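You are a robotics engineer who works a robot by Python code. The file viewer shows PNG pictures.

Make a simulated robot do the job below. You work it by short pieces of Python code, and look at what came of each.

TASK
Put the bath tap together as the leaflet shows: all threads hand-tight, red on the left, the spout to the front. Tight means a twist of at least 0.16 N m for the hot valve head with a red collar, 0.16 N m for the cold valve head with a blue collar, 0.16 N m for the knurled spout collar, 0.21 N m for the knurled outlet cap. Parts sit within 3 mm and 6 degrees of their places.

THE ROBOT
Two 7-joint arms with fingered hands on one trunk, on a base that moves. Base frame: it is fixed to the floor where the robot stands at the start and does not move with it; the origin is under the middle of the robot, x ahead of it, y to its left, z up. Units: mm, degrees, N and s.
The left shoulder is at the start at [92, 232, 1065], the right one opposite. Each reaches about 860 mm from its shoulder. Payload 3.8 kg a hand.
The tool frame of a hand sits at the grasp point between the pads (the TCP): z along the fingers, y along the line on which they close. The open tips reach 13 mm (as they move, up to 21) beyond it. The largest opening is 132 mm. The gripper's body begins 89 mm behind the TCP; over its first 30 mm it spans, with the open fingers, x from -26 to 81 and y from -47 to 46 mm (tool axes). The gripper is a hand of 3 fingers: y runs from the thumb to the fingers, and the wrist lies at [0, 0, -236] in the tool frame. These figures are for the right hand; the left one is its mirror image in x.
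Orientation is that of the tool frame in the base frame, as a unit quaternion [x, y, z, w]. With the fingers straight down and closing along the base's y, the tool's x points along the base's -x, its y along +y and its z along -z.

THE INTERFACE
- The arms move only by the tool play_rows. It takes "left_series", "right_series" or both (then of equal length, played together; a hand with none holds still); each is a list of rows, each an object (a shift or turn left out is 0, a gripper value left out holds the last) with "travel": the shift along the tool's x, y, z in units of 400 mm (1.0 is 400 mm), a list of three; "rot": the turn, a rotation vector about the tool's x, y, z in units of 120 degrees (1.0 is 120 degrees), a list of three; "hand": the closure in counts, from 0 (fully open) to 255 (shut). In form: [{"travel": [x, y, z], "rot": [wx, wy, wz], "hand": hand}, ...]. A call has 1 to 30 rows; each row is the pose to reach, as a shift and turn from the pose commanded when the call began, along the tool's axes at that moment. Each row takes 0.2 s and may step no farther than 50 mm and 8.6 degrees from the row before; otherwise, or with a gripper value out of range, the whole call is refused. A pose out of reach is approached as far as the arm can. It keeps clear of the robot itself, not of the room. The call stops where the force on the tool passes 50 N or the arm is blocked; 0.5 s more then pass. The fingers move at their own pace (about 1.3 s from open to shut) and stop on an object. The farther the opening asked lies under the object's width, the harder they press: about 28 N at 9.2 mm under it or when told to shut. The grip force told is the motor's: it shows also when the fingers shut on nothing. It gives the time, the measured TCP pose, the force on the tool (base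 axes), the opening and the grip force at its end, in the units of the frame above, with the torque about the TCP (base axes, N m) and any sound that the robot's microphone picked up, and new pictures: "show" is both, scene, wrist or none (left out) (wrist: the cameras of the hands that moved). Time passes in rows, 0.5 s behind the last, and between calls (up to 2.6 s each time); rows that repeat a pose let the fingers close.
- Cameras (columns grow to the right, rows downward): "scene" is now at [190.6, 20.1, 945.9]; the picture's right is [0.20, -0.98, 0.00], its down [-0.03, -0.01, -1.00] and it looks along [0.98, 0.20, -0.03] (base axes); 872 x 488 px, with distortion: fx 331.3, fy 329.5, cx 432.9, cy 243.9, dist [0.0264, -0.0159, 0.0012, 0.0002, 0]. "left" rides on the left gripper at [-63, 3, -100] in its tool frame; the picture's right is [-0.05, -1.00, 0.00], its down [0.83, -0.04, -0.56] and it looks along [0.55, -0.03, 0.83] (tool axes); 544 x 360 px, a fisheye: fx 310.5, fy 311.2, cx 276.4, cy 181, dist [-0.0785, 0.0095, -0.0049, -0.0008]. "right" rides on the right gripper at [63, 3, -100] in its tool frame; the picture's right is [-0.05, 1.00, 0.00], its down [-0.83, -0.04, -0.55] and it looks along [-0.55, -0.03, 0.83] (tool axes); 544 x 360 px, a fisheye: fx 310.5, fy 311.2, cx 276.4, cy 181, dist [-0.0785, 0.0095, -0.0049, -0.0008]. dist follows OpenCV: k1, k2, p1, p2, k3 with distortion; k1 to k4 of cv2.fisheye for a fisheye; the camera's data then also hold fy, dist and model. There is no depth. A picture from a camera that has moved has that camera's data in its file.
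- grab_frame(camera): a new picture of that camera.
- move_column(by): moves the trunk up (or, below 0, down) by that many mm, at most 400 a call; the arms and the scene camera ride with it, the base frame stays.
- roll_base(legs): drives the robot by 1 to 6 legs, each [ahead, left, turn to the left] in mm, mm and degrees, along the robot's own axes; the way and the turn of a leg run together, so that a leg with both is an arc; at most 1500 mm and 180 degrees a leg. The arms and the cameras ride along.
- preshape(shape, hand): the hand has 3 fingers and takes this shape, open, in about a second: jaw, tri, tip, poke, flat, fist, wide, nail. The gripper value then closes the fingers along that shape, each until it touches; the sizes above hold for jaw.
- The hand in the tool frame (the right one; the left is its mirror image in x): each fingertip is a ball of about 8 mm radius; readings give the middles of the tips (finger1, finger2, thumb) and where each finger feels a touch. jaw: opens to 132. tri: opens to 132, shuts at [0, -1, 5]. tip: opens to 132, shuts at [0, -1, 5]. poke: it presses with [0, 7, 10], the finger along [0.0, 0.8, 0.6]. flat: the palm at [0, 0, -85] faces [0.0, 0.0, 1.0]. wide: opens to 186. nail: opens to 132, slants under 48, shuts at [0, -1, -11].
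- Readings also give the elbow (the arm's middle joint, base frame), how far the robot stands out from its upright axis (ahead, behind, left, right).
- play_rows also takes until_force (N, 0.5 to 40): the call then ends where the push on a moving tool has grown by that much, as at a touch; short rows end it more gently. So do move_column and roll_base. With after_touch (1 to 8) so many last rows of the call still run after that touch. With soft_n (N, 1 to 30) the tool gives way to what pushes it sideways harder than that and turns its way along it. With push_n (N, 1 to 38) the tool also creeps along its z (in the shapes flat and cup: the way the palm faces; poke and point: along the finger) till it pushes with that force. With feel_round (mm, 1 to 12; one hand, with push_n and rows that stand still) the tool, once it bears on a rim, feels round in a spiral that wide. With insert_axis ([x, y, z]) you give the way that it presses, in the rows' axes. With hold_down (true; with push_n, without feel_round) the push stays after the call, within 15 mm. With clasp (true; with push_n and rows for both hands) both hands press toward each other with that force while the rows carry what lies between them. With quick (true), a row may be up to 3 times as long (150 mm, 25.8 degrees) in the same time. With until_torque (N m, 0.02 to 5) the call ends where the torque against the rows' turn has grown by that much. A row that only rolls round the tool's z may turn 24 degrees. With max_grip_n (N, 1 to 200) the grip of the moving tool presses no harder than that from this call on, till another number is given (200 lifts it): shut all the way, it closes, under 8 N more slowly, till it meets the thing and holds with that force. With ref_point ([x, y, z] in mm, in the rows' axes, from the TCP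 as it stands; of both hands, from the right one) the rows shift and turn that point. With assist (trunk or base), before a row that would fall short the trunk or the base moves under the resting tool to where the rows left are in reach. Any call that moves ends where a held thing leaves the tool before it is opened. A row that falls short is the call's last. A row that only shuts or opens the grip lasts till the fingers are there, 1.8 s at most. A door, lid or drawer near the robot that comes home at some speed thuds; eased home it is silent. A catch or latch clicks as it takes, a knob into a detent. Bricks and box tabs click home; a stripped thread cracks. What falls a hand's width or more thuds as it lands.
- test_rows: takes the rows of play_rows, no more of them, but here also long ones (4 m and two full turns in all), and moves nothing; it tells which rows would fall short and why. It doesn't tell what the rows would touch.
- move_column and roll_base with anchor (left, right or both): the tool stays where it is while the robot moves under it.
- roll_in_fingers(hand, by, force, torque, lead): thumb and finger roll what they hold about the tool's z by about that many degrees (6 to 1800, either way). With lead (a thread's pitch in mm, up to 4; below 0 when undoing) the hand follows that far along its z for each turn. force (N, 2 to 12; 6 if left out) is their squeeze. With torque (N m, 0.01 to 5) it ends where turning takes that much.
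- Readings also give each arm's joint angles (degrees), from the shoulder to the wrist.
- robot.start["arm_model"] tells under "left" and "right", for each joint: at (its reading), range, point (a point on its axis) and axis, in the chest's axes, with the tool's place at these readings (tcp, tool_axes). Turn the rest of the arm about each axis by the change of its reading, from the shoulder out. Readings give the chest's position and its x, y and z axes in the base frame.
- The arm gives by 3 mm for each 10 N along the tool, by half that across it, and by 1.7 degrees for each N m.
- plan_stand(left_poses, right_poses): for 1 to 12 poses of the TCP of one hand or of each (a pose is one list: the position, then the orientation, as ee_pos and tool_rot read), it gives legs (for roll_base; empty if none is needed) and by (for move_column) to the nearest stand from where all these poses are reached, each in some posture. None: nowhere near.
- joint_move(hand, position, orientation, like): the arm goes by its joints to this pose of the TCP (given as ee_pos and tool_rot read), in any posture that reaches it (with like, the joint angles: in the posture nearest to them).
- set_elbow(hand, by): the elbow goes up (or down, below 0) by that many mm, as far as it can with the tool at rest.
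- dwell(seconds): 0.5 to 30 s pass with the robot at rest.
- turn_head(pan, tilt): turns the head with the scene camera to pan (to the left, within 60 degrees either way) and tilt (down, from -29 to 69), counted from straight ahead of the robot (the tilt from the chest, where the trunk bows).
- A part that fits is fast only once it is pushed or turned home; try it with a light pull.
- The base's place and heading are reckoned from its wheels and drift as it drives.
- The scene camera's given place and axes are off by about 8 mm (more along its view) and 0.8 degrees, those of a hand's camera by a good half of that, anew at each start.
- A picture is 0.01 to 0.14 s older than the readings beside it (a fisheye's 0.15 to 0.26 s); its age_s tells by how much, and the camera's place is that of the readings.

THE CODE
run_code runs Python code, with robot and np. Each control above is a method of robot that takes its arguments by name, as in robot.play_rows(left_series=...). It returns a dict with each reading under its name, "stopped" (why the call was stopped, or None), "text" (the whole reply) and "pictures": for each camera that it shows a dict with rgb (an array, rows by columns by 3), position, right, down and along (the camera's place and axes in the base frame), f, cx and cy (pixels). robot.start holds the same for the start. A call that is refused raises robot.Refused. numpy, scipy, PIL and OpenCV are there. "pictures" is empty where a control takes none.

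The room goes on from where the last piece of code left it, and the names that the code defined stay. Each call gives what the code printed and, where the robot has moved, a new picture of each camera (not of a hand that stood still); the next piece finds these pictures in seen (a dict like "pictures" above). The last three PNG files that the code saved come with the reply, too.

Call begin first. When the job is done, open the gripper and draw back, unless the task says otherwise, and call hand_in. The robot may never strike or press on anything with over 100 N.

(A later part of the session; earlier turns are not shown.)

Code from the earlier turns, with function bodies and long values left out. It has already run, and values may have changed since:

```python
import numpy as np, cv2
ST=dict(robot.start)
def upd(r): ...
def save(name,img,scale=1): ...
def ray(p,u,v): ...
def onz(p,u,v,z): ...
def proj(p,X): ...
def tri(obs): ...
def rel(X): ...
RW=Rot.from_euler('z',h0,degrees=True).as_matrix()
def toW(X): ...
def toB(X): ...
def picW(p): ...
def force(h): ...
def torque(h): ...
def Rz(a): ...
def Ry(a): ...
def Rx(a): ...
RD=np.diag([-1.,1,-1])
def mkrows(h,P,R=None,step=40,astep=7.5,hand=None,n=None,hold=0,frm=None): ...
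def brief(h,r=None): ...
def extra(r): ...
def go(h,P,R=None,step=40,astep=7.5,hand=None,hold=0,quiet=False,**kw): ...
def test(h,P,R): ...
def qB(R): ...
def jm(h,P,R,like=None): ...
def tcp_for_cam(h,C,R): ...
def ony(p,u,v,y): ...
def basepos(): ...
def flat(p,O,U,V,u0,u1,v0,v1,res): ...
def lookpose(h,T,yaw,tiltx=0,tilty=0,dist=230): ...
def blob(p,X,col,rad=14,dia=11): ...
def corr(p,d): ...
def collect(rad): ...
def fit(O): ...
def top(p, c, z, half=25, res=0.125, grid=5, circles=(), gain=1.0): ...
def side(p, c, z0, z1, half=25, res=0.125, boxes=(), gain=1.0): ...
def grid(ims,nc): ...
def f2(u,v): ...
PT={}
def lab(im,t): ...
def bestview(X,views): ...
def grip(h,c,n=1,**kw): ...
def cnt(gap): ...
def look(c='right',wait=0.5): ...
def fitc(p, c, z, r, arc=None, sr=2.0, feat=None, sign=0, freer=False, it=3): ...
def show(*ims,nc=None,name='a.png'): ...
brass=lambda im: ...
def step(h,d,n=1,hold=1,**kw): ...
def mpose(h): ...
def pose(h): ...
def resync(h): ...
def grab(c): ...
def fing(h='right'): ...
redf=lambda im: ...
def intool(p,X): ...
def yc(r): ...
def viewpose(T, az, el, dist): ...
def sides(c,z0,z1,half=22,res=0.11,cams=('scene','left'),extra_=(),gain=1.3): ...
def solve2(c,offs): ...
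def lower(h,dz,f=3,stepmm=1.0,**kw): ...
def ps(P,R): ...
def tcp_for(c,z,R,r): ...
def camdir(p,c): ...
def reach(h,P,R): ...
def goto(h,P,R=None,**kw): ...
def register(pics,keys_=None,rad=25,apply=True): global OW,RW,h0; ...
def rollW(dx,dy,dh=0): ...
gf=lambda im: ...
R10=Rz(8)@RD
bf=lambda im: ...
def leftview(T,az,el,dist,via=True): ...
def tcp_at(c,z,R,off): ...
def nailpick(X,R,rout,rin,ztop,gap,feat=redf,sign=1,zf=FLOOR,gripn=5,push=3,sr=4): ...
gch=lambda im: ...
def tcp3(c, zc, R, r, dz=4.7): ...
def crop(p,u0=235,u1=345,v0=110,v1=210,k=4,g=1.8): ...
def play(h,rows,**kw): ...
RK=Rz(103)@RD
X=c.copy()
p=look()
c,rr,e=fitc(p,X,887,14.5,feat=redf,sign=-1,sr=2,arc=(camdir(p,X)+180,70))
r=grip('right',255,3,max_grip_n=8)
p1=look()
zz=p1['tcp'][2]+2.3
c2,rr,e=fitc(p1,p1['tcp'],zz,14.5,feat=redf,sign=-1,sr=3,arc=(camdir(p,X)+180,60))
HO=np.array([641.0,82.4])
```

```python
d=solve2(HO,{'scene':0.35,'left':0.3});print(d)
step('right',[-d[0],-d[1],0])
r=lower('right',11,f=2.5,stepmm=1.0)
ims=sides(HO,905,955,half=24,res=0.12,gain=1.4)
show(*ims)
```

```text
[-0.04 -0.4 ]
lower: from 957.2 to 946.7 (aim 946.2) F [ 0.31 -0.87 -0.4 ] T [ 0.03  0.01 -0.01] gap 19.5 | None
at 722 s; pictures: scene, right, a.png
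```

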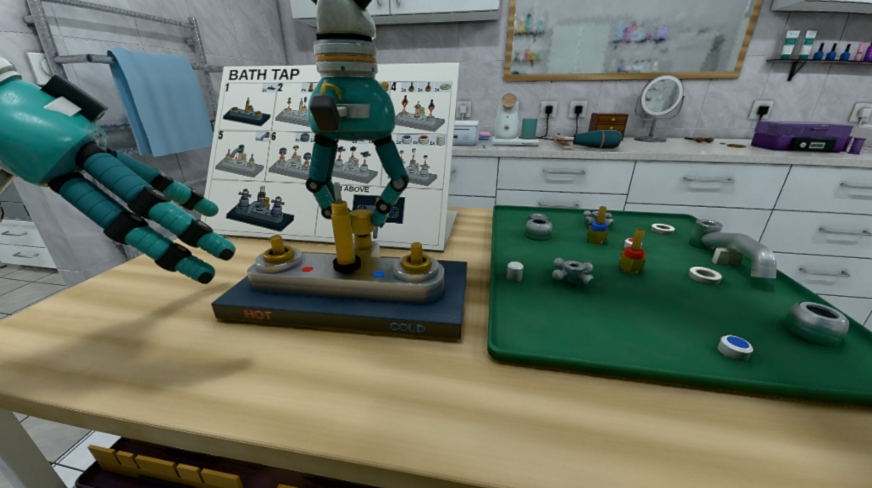

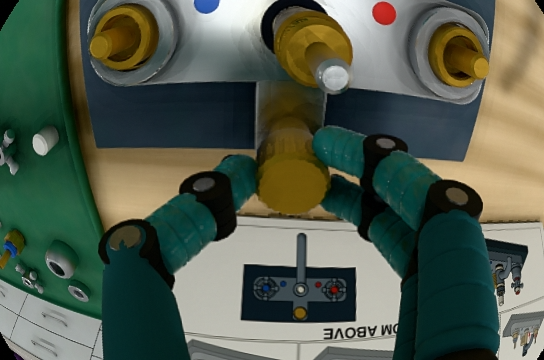

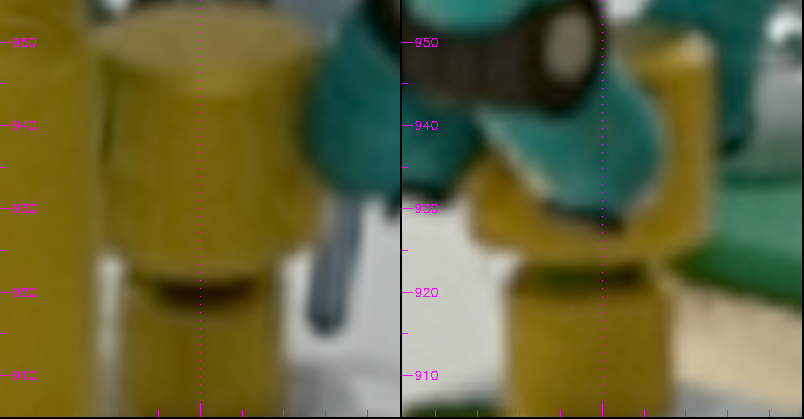

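```python
d=solve2(HO,{'scene':0.9,'left':0.45});print(d)
step('right',[-d[0],-d[1],0])
r=lower('right',14,f=3,stepmm=0.6);fing();extra(r)
ims=sides(HO,900,950,half=24,res=0.12,gain=1.4)
show(*ims)
```

```text
[ 0.22 -0.88]
lower: from 946.9 to 944.7 (aim 932.9) F [ 0.35  0.61 -1.2 ] T [ 0.02 -0.03 -0.02] gap 19.6 | stopped in row 14 (right hand): the force on the tool changed by as much as was asked; the commanded pose now lies on the row's line, as far along as the tool got
  gap 19.6 gf 7.7 tips [[12.3, 17.9, 5.2], [-12.1, 18.8, 4.4], [-0.6, -19.6, 3.8]] ['right_touch: [[8.4, 10.9, 5.3], [-8.2, 15.0, 5.0], [-0.9, -11.9, 4.1]]']
  >> right_touch: [[8.4, 10.9, 5.3], [-8.2, 15.0, 5.0], [-0.9, -11.9, 4.1]] | right joints allow a turn about the tool's z of: [180.0, -160.0] | stops so far: 1 | stopped in row 14 (right hand): the force on the tool changed by as much as was asked; the commanded pose now lies on the row's line, as far along as the tool got
at 727 s; pictures: scene, a.png
```

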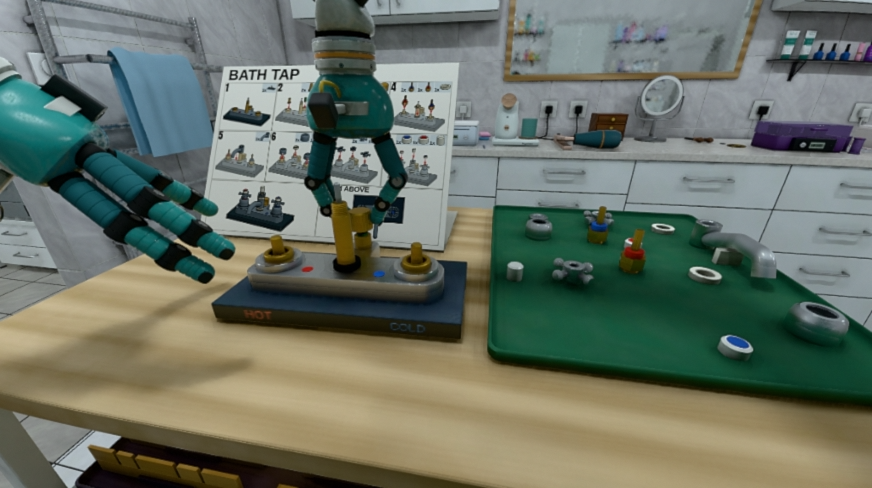

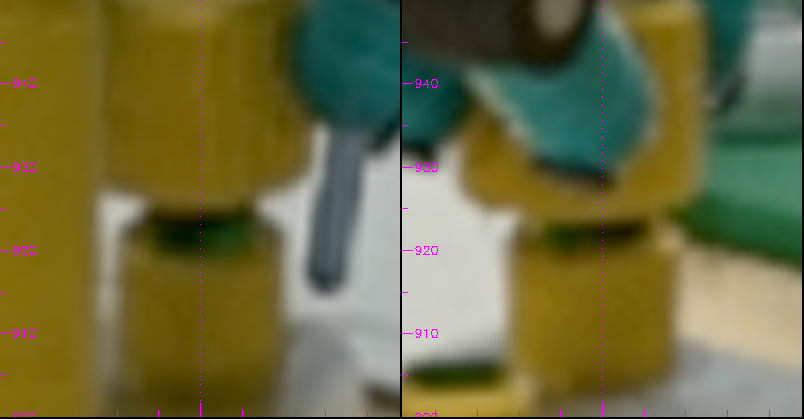

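```python
print(mpose('right'),pose('right')[0]);print(ST['right_joint angles'],ST['chest position'],ST['trunk travel left (down, up)'])
upd(robot.dwell(seconds=1));print(mpose('right')[0],RW.T@np.array(ST['right_mean force']))
```

```text
(array([640.88,  84.01, 950.2 ]), array([[-0.99, -0.13,  0.  ],
       [-0.13,  0.99,  0.  ],
       [-0.  ,  0.  , -1.  ]])) [641.46  83.22 944.7 ]
[89.9, 57.1, -82.8, 81.8, 97.4, -80.8, -4.9] [1312.6, 459.5, 1185.1] [-484.0, -3.0]
[640.84  84.15 949.7 ] [-0.03 -0.12 -0.39]
at 728 s; pictures: scene
```

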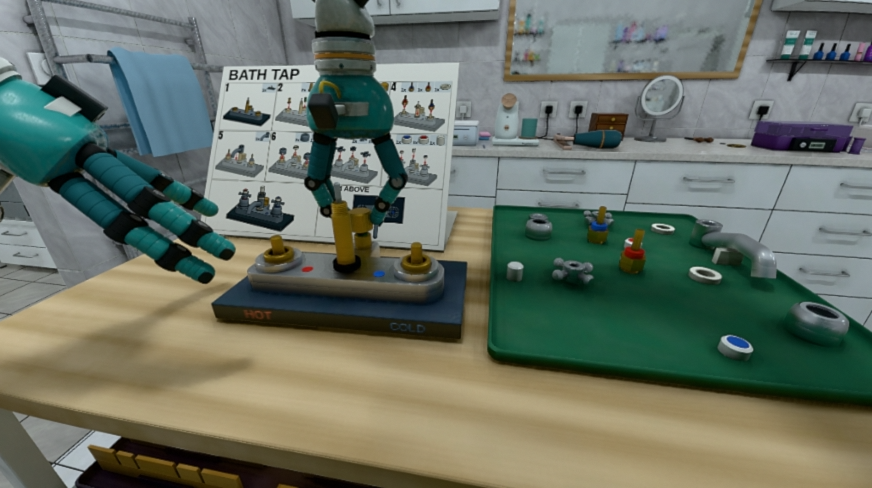

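```python
resync('right')
r=step('right',[0,0,-4],n=4,hold=3);print(pose('right')[0],mpose('right')[0],force('right'));extra(r)
ims=sides(HO,900,950,half=24,res=0.12,gain=1.4);print(mpose('right')[0])
show(*ims)
```

```text
[640.5   83.34 945.96] [640.17  82.58 946.2 ] [-0.27 -0.07 -0.8 ]
  >> left_mean force: [0.17, 0.01, -0.27] | right_mean force: [-0.17, 0.04, -0.52] | right_touch: [[7.8, 11.9, 4.9], [-7.7, 14.9, 5.2], [0.6, -12.0, 4.1]] | right joints allow a turn about the tool's z of: [180.0, -160.0] | stops so far: 1
[640.17  82.58 946.2 ]
at 730 s; pictures: scene, right, a.png
```

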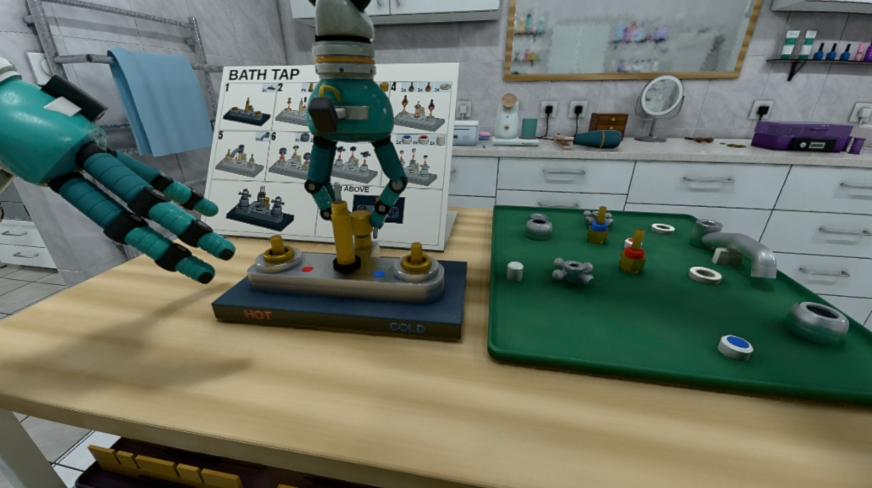

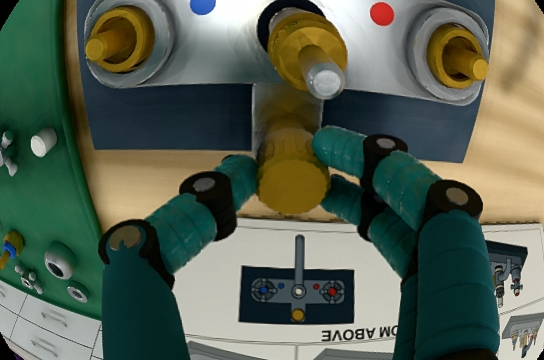

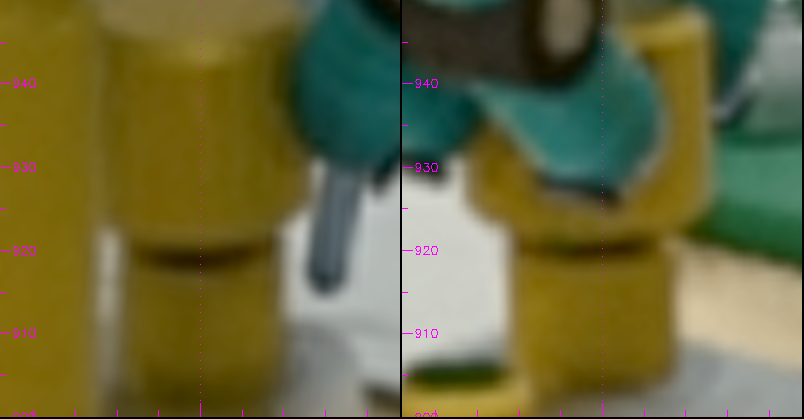

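```python
d=solve2(HO,{'scene':-0.8,'left':-0.25});print(d)
step('right',[-d[0],-d[1],-1],hold=2)
r=play('right',[{}]*8,push_n=3);brief('right',r);extra(r)
ims=sides(HO,900,950,half=24,res=0.12,gain=1.4);print(mpose('right')[0],RW.T@np.array(ST['right_mean force']))
show(*ims)
```

```text
[-0.35  0.72]
right p [640.36  81.09 937.6 ] z [-0.  0. -1.] y [-0.13  0.99  0.  ] F [-3.4  -1.51  3.4 ] T [-0.05 -0.03  0.01] gap 19.8 gf 8.2 stop None
  >> left_mean force: [0.01, 0.02, -0.07] | right_mean force: [0.24, 0.53, -0.18] | right_touch: [[8.4, 11.1, 4.5], [-8.7, 14.0, 5.4], [-0.1, -13.5, 4.7]] | right joints allow a turn about the tool's z of: [180.0, -160.0] | stops so far: 1
[640.36  81.09 937.5 ] [-1.96 -1.33  3.74]
at 733 s; pictures: scene, right, a.png
```

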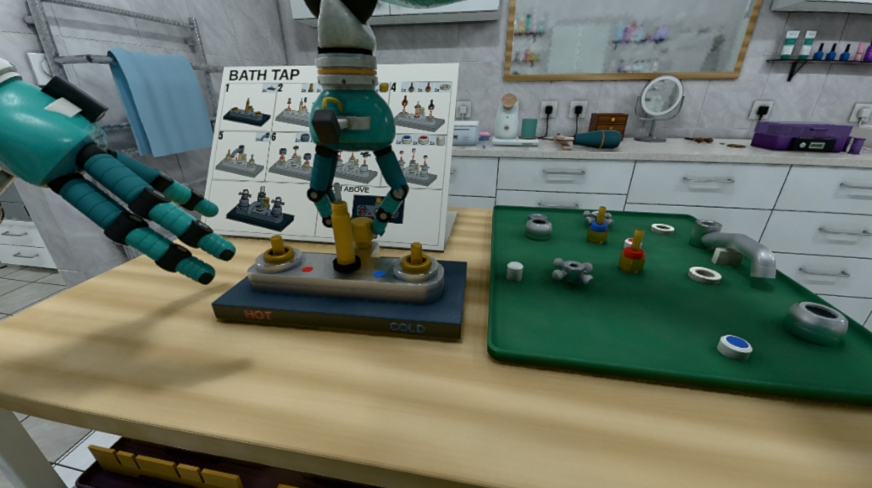

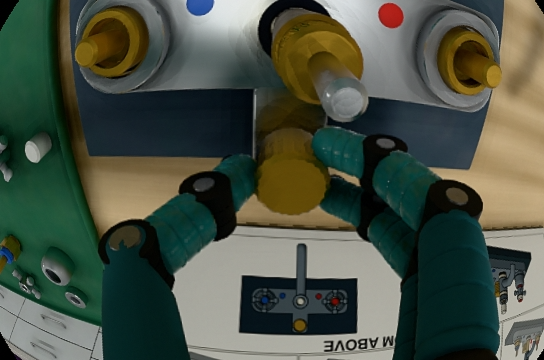

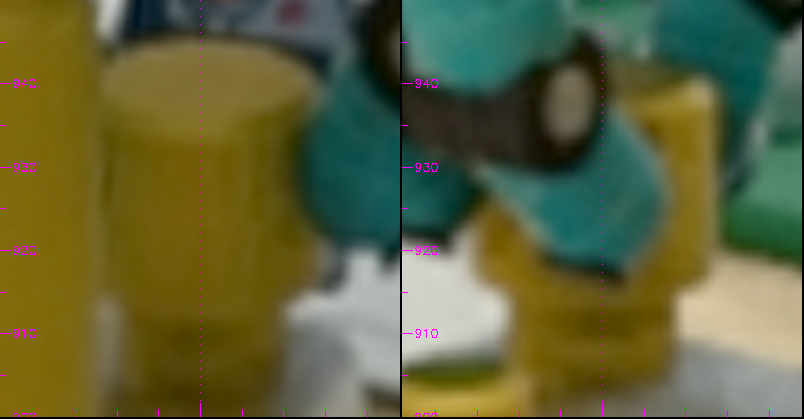

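```python
step('right',[-0.4,-0.3,0])
def roll(by,torque=None,lead=2.0,force=6):
    kw=dict(hand='right',by=by,force=force)
    if torque: kw['torque']=torque
    if lead: kw['lead']=lead
    r=upd(robot.roll_in_fingers(**kw));resync('right');brief('right',r);extra(r);return r
r=roll(360,0.28)
ims=sides(HO,900,950,half=24,res=0.12,gain=1.4)
show(*ims)
```

```text
right p [645.23  79.33 953.5 ] z [-0.    0.01 -1.  ] y [ 0.98  0.18 -0.  ] F [ 3.72 -3.17 -0.5 ] T [0.17 0.2  0.2 ] gap 30.1 gf 0.1 stop the twist at the wrist rose to the torque asked for
  >> left_mean force: [0.16, 0.05, -0.05] | right_mean force: [-4.59, 0.45, -0.22] | right_touch: [-, -, [8.9, -55.8, -44.2]] | stops so far: 1 | fingers rolled: 70.0 | strokes: 3 | stopped: the twist at the wrist rose to the torque asked for
pose mismatch [ 0.43 -0.24 30.  ]
at 749 s; pictures: scene, right, left, a.png
```

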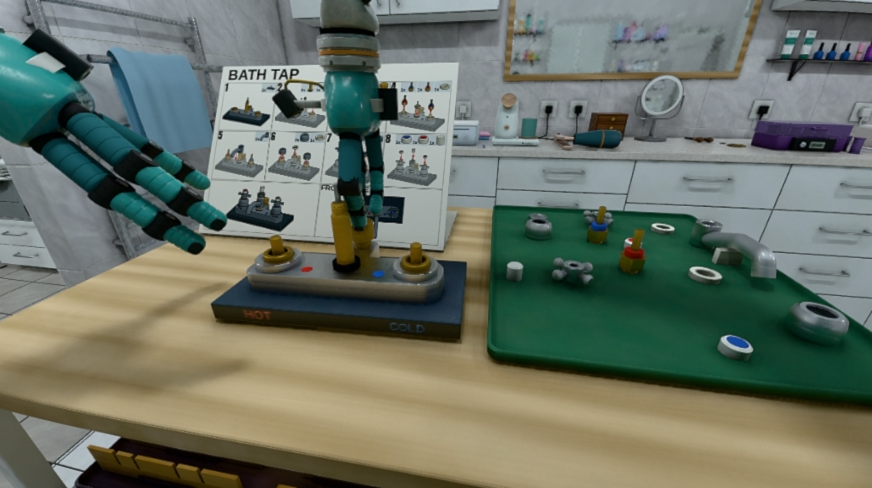

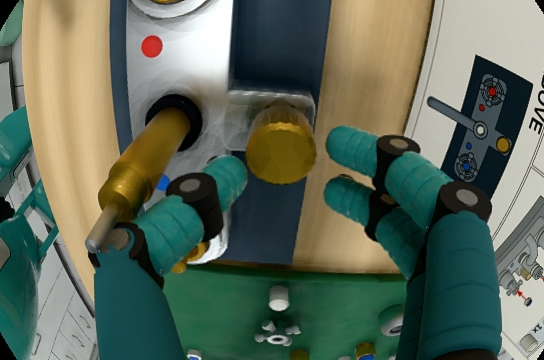

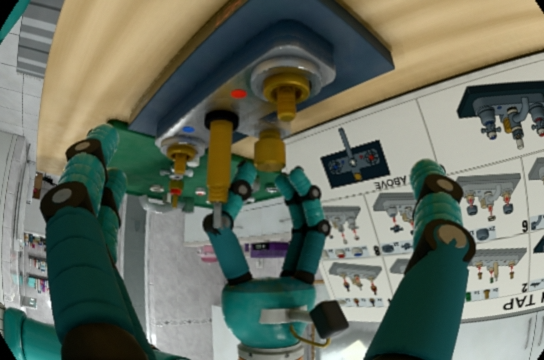

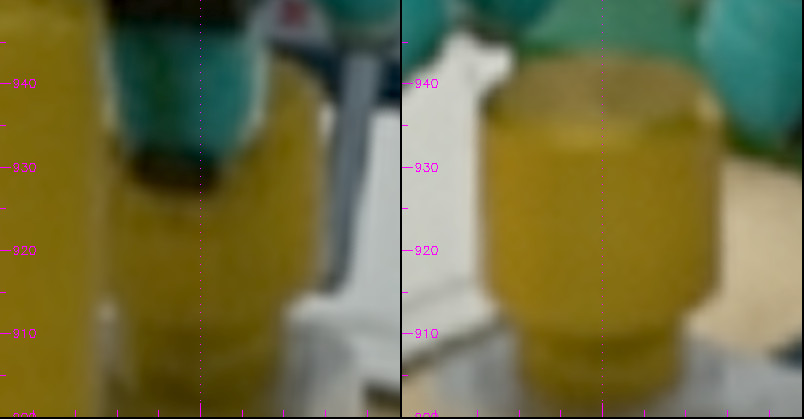

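```python
resync('left');resync('right')
P,R=pose('right')
r=go('right',P,Rz(30)@R,astep=4,hold=2);fing()
print(ST['trunk travel left (down, up)'],ST['chest position'],pose('left')[0])
goto('right',tcp_for(HO,965,R10,14.5),R10,step=5)
p=look()
register([grab('scene'),p],rad=8,apply=False)
c,rr,e=fitc(p,HO,939,14.5,sr=3,arc=(0,100));print(c,e)
ims=sides(HO,900,950,half=24,res=0.12,gain=1.4)
show(*ims,top(p,HO,939,half=25,res=0.12,circles=(14.5,)))
```

```text
!! off by [-4.15  4.22  8.3 ]
  >> left_mean force: [-0.01, 0.11, 0.04] | right_mean force: [-0.03, -0.28, -0.25] | right joints allow a turn about the tool's z of: [120.0, -220.0] | stops so far: 1
right p [640.99  83.6  961.7 ] z [ 0.    0.02 -1.  ] y [0.76 0.65 0.01] F [ 0.61 -0.35 -0.1 ] T [0.   0.02 0.01] gap 29.8 gf 0.1 stop None
  >> left_mean force: [-0.01, 0.11, 0.04] | right_mean force: [-0.03, -0.28, -0.25] | right joints allow a turn about the tool's z of: [120.0, -220.0] | stops so far: 1
  gap 29.8 gf 0.1 tips [[11.3, 23.1, 4.7], [-12.4, 22.2, 5.1], [0.1, -24.9, 3.8]] []
[-484.0, -3.0] [1312.6, 459.4, 1185.1] [533.5  190.06 993.  ]
shift [-0.69  0.94 -0.09] [('rdot', array([-0.6, -0.6])), ('bdot', array([-0.7, -0.4])), ('bbtn', array([-0.6,  0.6])), ('rdot', array([-1.8, -0.1]))]
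[640.8   83.66] 0.32633317511469345
at 756 s; pictures: scene, right, a.png
```

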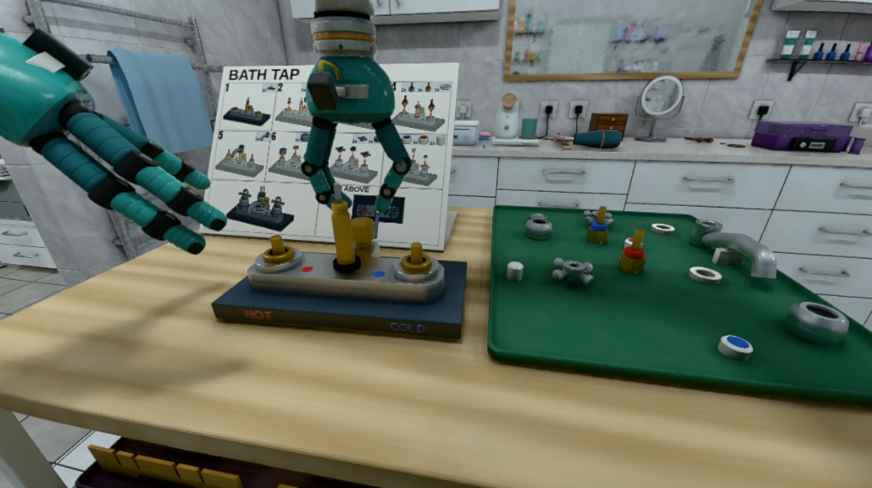

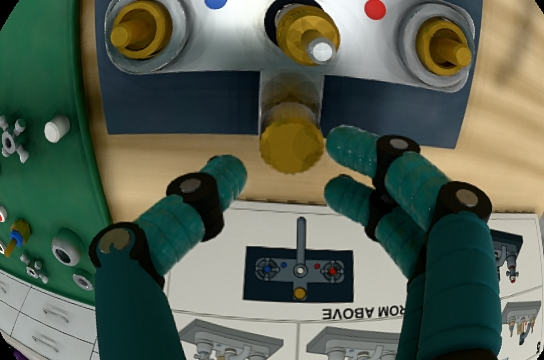

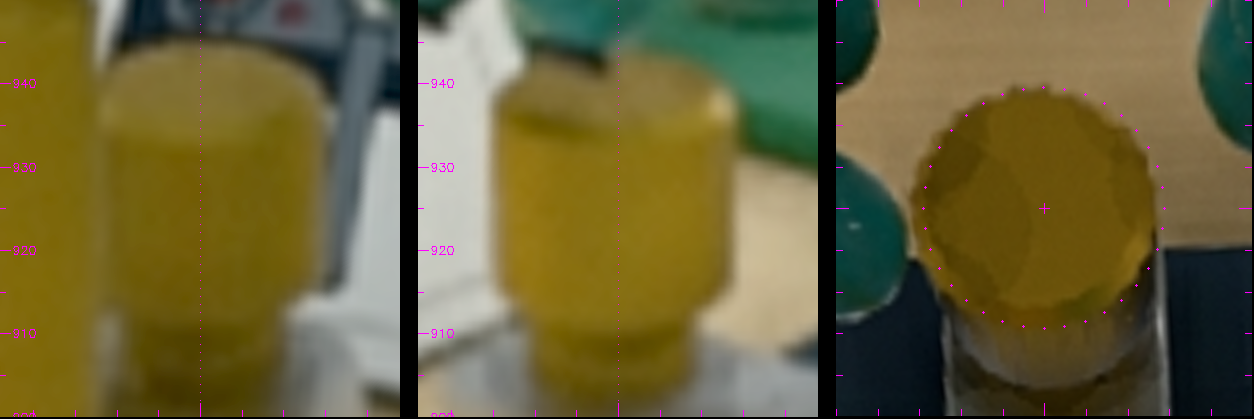

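```python
goto('right',tcp_for(HO,1040,R10,14.5),R10,step=10)
goto('left',pose('left')[0]+[-40,40,40],None)
a,b=mpose('left')[0],mpose('right')[0]
r=upd(robot.move_column(by=-45,anchor='both'));extra(r)
resync('left');resync('right')
print(mpose('left')[0]-a,mpose('right')[0]-b,ST['trunk travel left (down, up)'],toW(ST['chest position']),ST['chest axes'],basepos())
upd(robot.dwell(seconds=1))
p=grab('right');S=grab('scene');print(S['position'],S['along'])
register([S,p],rad=10,apply=False)
```

```text
!! off by [ 0.17  0.57 11.7 ]
  >> left joints allow a turn about the tool's z of: [200.0, -180.0] | stops so far: 1
far off [ 0.17  0.57 11.7 ]
goto left [ 493.29  230.51 1044.7 ] err [ 0.17  0.57 11.7 ] ang 0.88 None
  >> stops so far: 1
[-0.07  1.89 -8.4 ] [ 0.97  0.48 -8.  ] [-439.0, 42.0] [ 130.77 -164.87 1145.6 ] [[-0.1645, -0.9418, -0.2932], [0.9851, -0.1721, 0.0], [-0.0504, -0.2888, 0.956]] (array([ 125.66, -174.39]), np.float64(50.27951632801796))
[ 285.03  -74.44 1020.74] [ 0.89  0.17 -0.42]
shift [-0.69  0.63 -0.07] [('rdot', array([-0.5, -0.5])), ('bdot', array([-0.5, -0.3])), ('bbtn', array([-0.2,  0.5])), ('rdot', array([-1.7,  0.1])), ('rbtn', array([0.2, 0.1]))]
at 762 s; pictures: scene, right, left
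```

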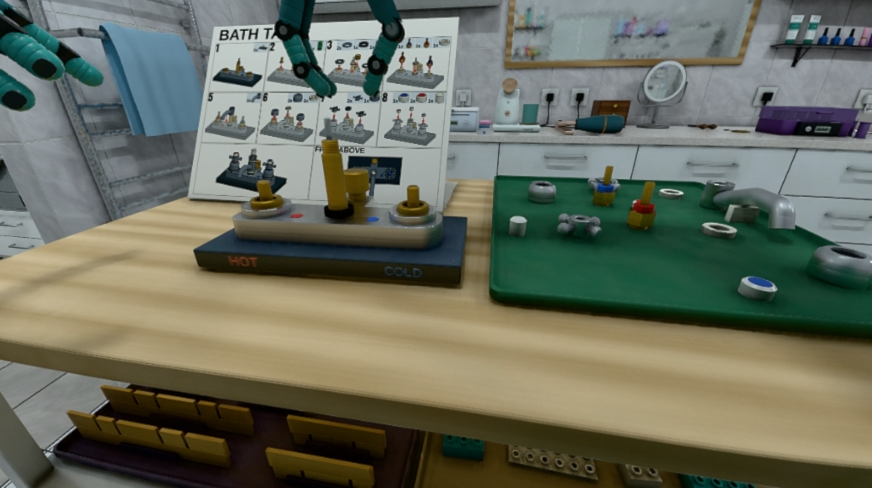

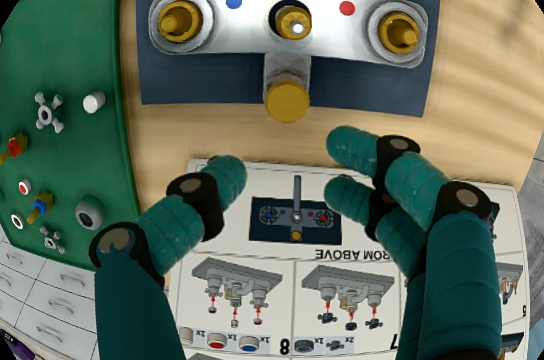

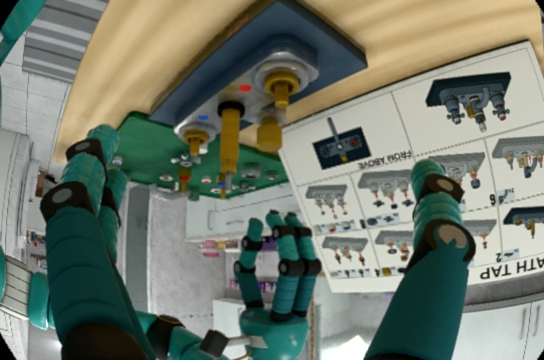

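```python
upd(robot.turn_head(pan=-36,tilt=15))
def meanF(h='right',s=0.6):
    upd(robot.dwell(seconds=s)); return RW.T@np.array(ST[h+'_mean force'])
def turnrows(dyaw,dz,offy,dstep=8.0,hold=0,offx=0.):
    # turn about the vertical through the tool point (offx,offy,0); dyaw in W (deg, + = anticlockwise from above)
    P0,R0=pose('right');o=np.array([offx,offy,0]);A=P0+R0@o
    n=int(np.ceil(abs(dyaw)/dstep));rows=[]
    for i in list(range(1,n+1))+[n]*hold:
        Ri=Rz(dyaw*i/n)@R0;Pi=A-Ri@o+[0,0,dz*i/n]
        rows.append({'travel':list(map(float,R0.T@(Pi-P0)/400)),'rot':list(map(float,R0.T@np.array([0,0,dyaw*i/n])/120))})
    return rows
def yawof(h='right'):
    y=pose(h)[1][:,1]; return np.degrees(np.arctan2(-y[0],y[1]))
def stroke(c,z,y0,y1,r,gap,gripn=10,tq=0.15,pitch=2.0,dstep=8.0,release=True,centre=True):
    c=np.array(c,float)
    if abs(yawof()-y0)>3:
        q=play('right',turnrows(y0-yawof(),0,yc(r)))
        assert not q['stopped'],q['stopped']
    R=Rz(y0)@RD
    goto('right',tcp_for(c,z,R,r),R,step=5)
    grip('right',255,2,max_grip_n=gripn)
    F=meanF();g=ST['right_finger_gap']
    if centre and np.hypot(F[0],F[1])>1.2:
        d=np.clip(F[:2]*0.2,-1.2,1.2);step('right',[d[0],d[1],0]);c=c+d
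    q=play('right',turnrows(y1-y0,-pitch*abs(y1-y0)/360,yc(r),dstep=dstep,hold=1),until_torque=tq)
    T=torque('right');F2=force('right');yw=yawof()
    print('stroke F',F,'gap',g,'gf',ST['right_finger_force'],'-> yaw %.0f'%yw,'z %.1f'%mpose('right')[0][2],'F',F2,'Tz %.2f'%T[2],'|',(q['stopped'] or '')[:70],[l for l in q['text'].split('\n') if 'sound' in l or 'heard' in l])
    if release: grip('right',cnt(gap),1)
    return c,q,y0-yw
leftview([HO[0],HO[1],928],133,12,285,via=False)
grip('right',cnt(34))
R45=Rz(42)@RD
goto('right',tcp_for(HO,1020,R45,14.5),R45,step=10)
goto('right',tcp_for(HO,958,R45,14.5),R45,step=8)
p=look();c,rr,e=fitc(p,[640.8,84.5],939,14.5,sr=3,arc=(camdir(p,HO)+180,100),feat=redf,sign=1);print(c,e)
ims=sides(HO,900,950,half=24,res=0.12,gain=1.4)
show(*ims,top(p,c,939,half=25,res=0.12,circles=(14.5,)))
```

```text
[641.36  83.14] 0.20279225127176015
at 773 s; pictures: scene, right, left, a.png
```

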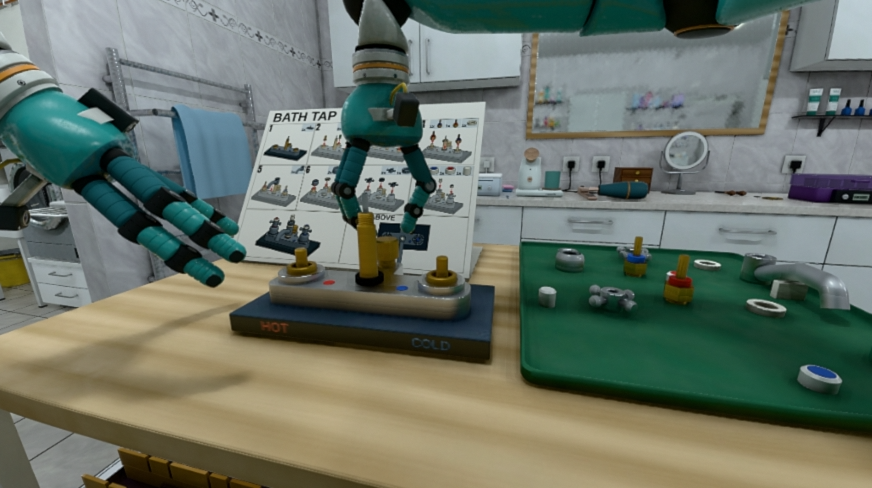

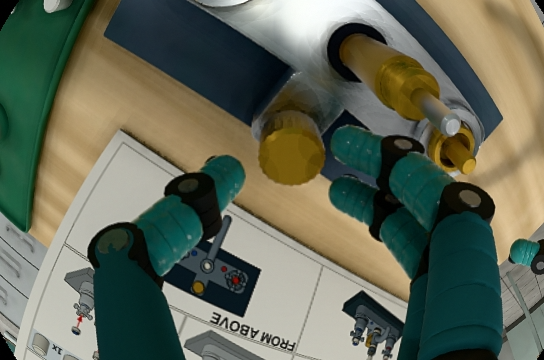

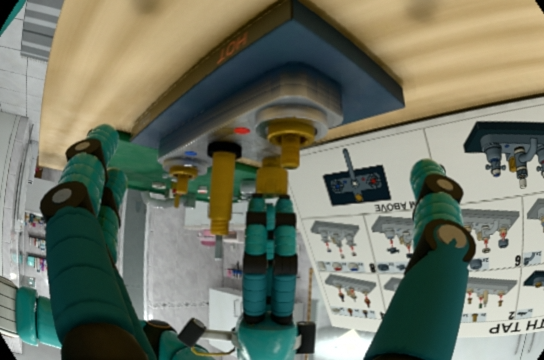

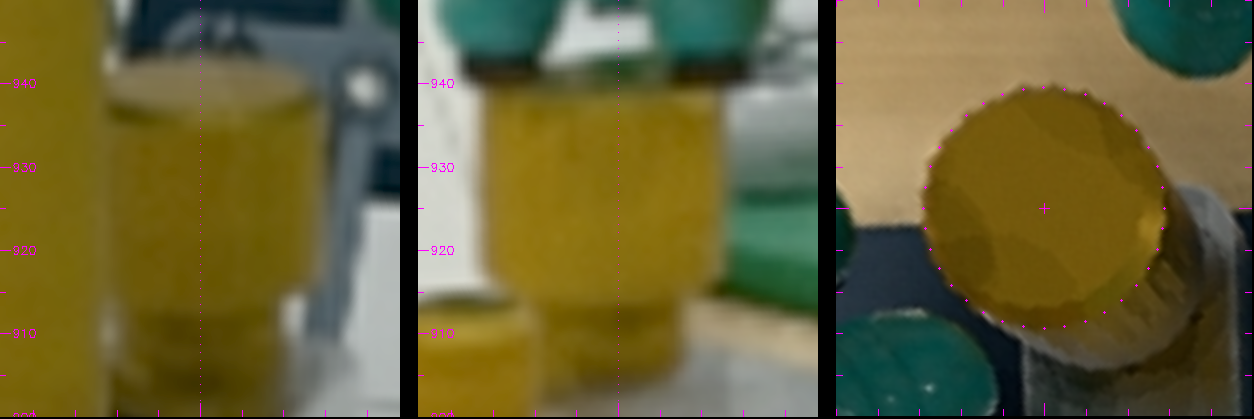

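```python
cc=np.array([641.2,83.2])
for i in range(2):
    cc,q,a=stroke(cc,935,42,-50,14.5,33,gripn=10,tq=0.15)
    if q['stopped']: break
q=play('right',turnrows(20-yawof(),0,yc(14.5)))
ims=sides(HO,900,950,half=24,res=0.12,gain=1.4)
show(*ims)
```

```text
stroke F [ 0.88 -0.87  0.04] gap 20.8 gf 9.8 -> yaw -50 z 932.9 F [ 0.04 -0.14  0.5 ] Tz 0.02 |  []
stroke F [-0.26  0.11  0.22] gap 22.9 gf 10.0 -> yaw -50 z 935.5 F [-0.48  0.97 -0.9 ] Tz 0.02 |  []
at 795 s; pictures: scene, right, a.png
```

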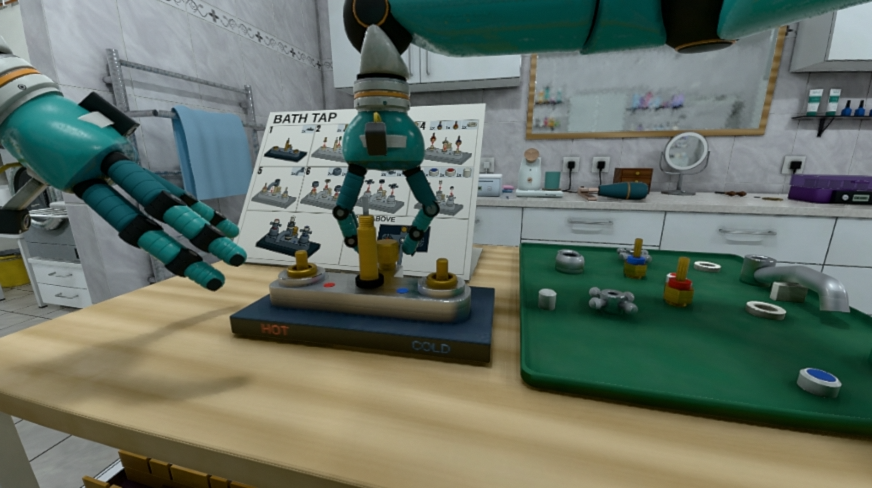

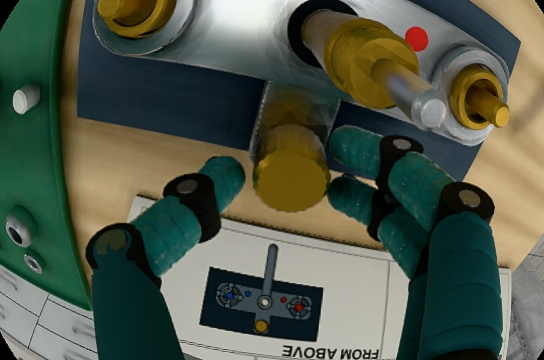

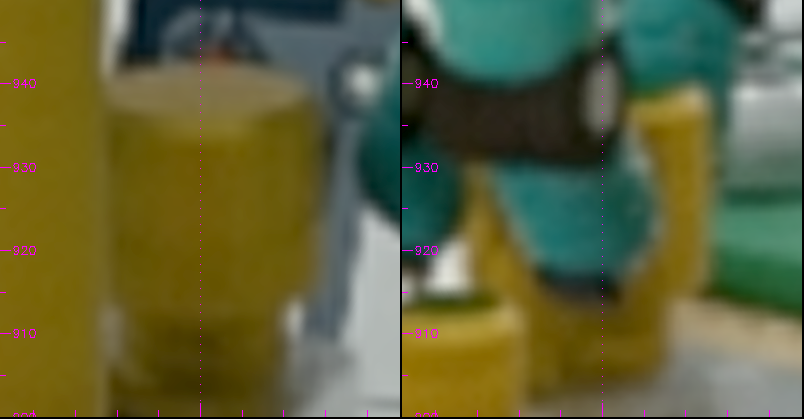

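```python
z=934
for i in range(10):
    cc,q,a=stroke(cc,z,42,-50,14.5,33,gripn=12,tq=0.13)
    z-=0.45
    if q['stopped']: break
q=play('right',turnrows(20-yawof(),0,yc(14.5)))
ims=sides(HO,900,950,half=24,res=0.12,gain=1.4)
show(*ims)
```

```text
stroke F [-1.13  1.74  0.1 ] gap 21.8 gf 12.0 -> yaw -50 z 933.7 F [-3.23  2.2   0.2 ] Tz 0.01 |  []
stroke F [-0.83  0.74  0.24] gap 24.2 gf 9.0 -> yaw -51 z 932.2 F [-1.05  1.18 -0.9 ] Tz 0.02 |  []
stroke F [-0.37  0.    0.07] gap 22.0 gf 12.2 -> yaw -50 z 932.8 F [-1.67  2.92  0.1 ] Tz -0.03 |  []
stroke F [ 0.2  -0.37 -0.01] gap 22.6 gf 11.7 -> yaw -50 z 931.9 F [-0.65 -0.32  0.  ] Tz 0.02 |  []
stroke F [-0.81  0.26 -0.05] gap 22.1 gf 11.7 -> yaw -50 z 931.7 F [ 3.31 -3.28 -0.6 ] Tz 0.03 |  []
stroke F [ 0.37 -0.26  0.24] gap 24.0 gf 12.3 -> yaw -50 z 931.0 F [ 1.03 -0.01  0.5 ] Tz 0.03 |  []
stroke F [ 1.16 -1.08 -0.34] gap 21.3 gf 12.6 -> yaw -50 z 932.1 F [0.3  2.94 0.6 ] Tz 0.02 |  []
stroke F [ 0.1  -0.52 -0.14] gap 22.7 gf 12.0 -> yaw -50 z 929.7 F [ 0.96 -3.55  2.  ] Tz -0.02 |  []
stroke F [-0.53  0.59 -0.47] gap 21.6 gf 12.1 -> yaw -42 z 931.6 F [0.94 0.04 0.5 ] Tz 0.06 | stopped in row 12 (right hand): the torque grew by the amount asked; t []
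at 890 s; pictures: scene, right, a.png
```

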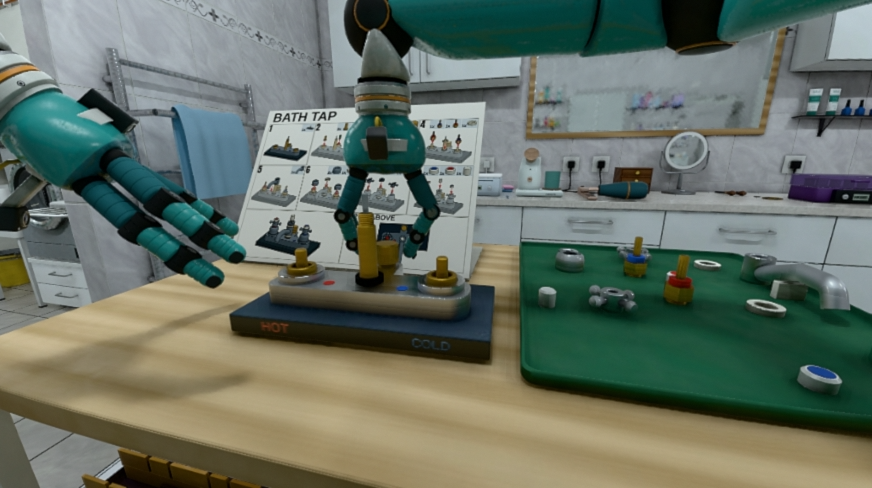

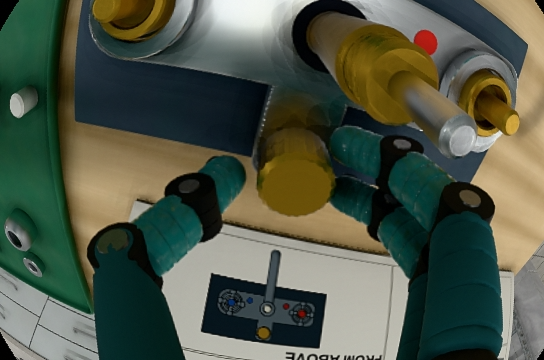

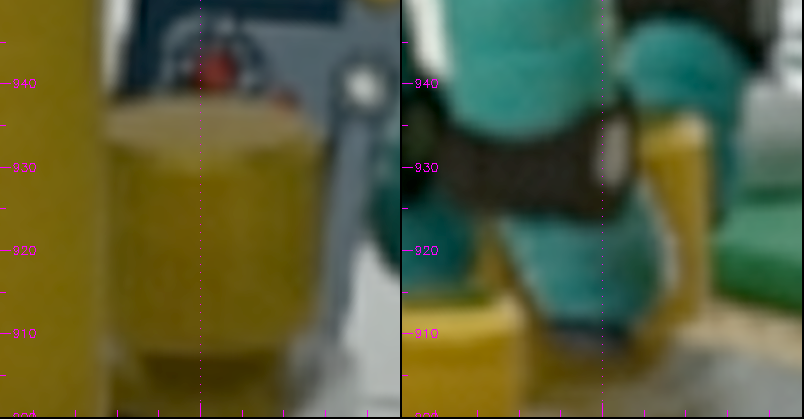

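```python
def meanT(n=4):
    T=[];F=[]
    for i in range(n):
        upd(robot.dwell(seconds=0.5));T.append(torque('right'));F.append(RW.T@np.array(ST['right_mean force']))
    return np.mean(T,0),np.mean(F,0)
def snd(q): return [l for l in q['text'].split('\n') if any(w in l.lower() for w in('sound','heard','click','crack','thud','microphone'))]
def tighten(c,z,y0,r,target,gripn=22,maxdeg=60,dstep=3.0):
    R=Rz(y0)@RD
    if abs(yawof()-y0)>3:
        q=play('right',turnrows(y0-yawof(),0,yc(r)));assert not q['stopped']
    goto('right',tcp_for(c,z,R,r),R,step=5)
    T0,F0=meanT(3)
    grip('right',255,3,max_grip_n=gripn);fing()
    for i in range(2):
        F=meanF()-F0
        if np.hypot(F[0],F[1])>1.0: d=np.clip(F[:2]*0.2,-1.2,1.2);step('right',[d[0],d[1],0])
    tot=0;log=[]
    while tot<maxdeg:
        q=play('right',turnrows(-dstep,-2*dstep/360,yc(r),dstep=1.5,hold=1));tot+=dstep
        T,F=meanT(3);o=pose('right')[1]@[0,yc(r),0];tz=(T-T0)[2]-np.cross(o/1000,F-F0)[2]
        log.append(round(tz,2));print(tot,'Tz %.3f'%tz,'F',F,'gap',ST['right_finger_gap'],snd(q),q['stopped'] or '')
        if tz>=target or q['stopped'] or snd(q): break
        if tz>target-0.07: dstep=min(dstep,2.0)
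    return log
log=tighten(cc,931,30,14.5,0.28)
```

```text
gap 20.7 gf 22.4 tips [[12.6, 19.1, 5.1], [-11.7, 17.1, 5.6], [0.0, -17.8, 4.5]] ['right_touch: [[7.6, 14.9, 5.7], [-9.3, 12.9, 5.2], [1.7, -12.7, 3.9]]']
3.0 Tz 0.202 F [ 0.16 -2.51  0.06] gap 20.9 [] 
6.0 Tz 0.213 F [ 2.3  -0.11 -0.28] gap 20.9 [] 
8.0 Tz 0.250 F [ 2.43  0.42 -0.02] gap 20.9 [] 
10.0 Tz 0.247 F [ 2.67  0.02 -0.03] gap 20.9 [] 
12.0 Tz 0.238 F [ 2.98  0.44 -0.07] gap 20.9 [] 
14.0 Tz 0.287 F [ 1.31 -2.6  -0.24] gap 20.9 []
at 910 s; pictures: scene, right
```

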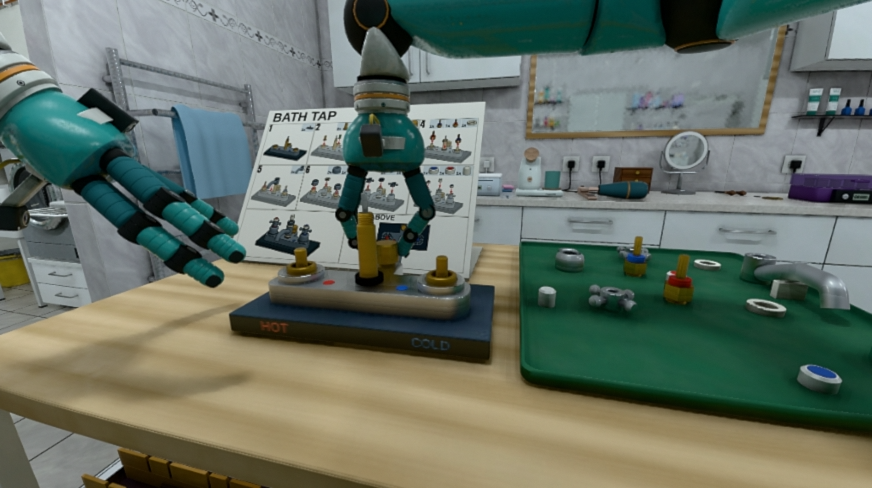

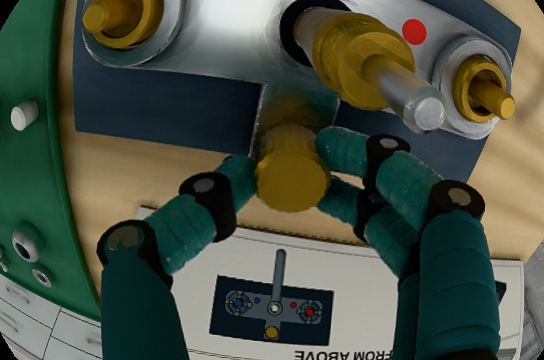

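```python
q=play('right',turnrows(-3,0,yc(14.5),dstep=1.5,hold=1));print(meanT(5),snd(q))
grip('right',cnt(35),2);print(meanT(2))
go('right',pose('right')[0]+[0,0,35],step=7,quiet=True)
ims=sides(HO,900,950,half=24,res=0.12,gain=1.4)
show(*ims)
```

```text
(array([ 0.01, -0.01,  0.28]), array([ 3.19, -1.71,  0.05])) []
(array([-0.02, -0.02,  0.  ]), array([ 0.07, -0.07, -0.03]))
at 917 s; pictures: scene, right, a.png
```

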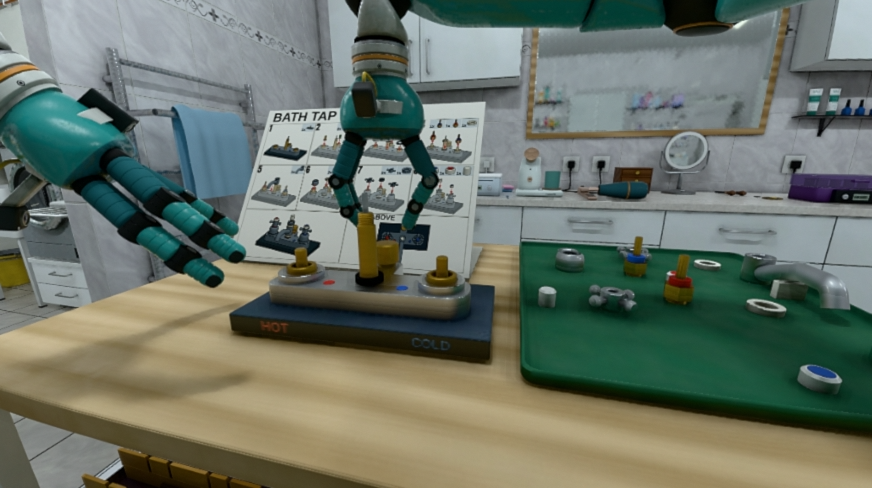

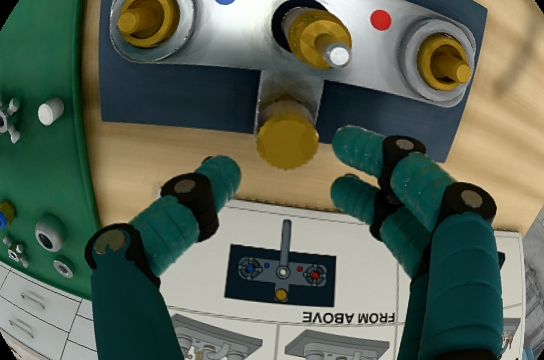

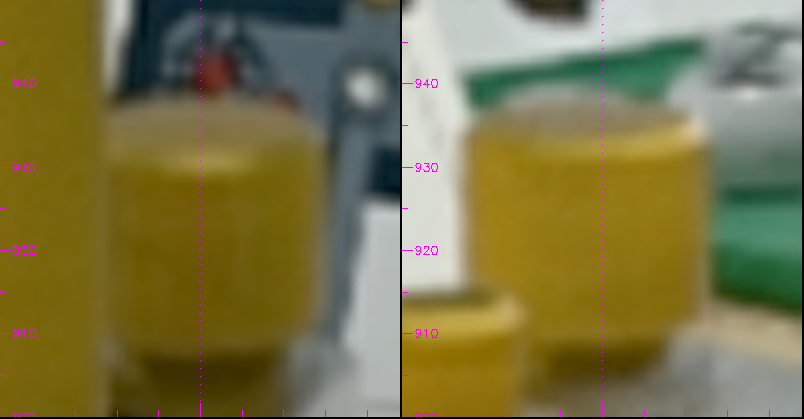

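```python
goto('right',[641,83,1040],None,step=15)
X=PT['head_r'][:2]
grip('right',cnt(40))
goto('right',[690,-200,1030],RD,step=25)
goto('right',tcp_for(X,950,RD,14),RD,step=15)
p=look();S=grab('scene')
c,rr,e=fitc(p,X,892,11,feat=lambda im:im[...,0]-im[...,1],sign=-1,sr=4,freer=True,arc=(camdir(p,X),110));print(c,rr,e)
show(top(p,c,885,half=25,res=0.11,circles=(13.5,15.6),gain=1.5),side(S,c,855,930,half=25,res=0.125,gain=1.5),side(S,PT['head_b'],855,930,half=25,res=0.125,gain=1.5))
```

```text
[ 717.15 -257.61] 11.327654004218623 0.15043357027798127
at 928 s; pictures: scene, right, a.png
```

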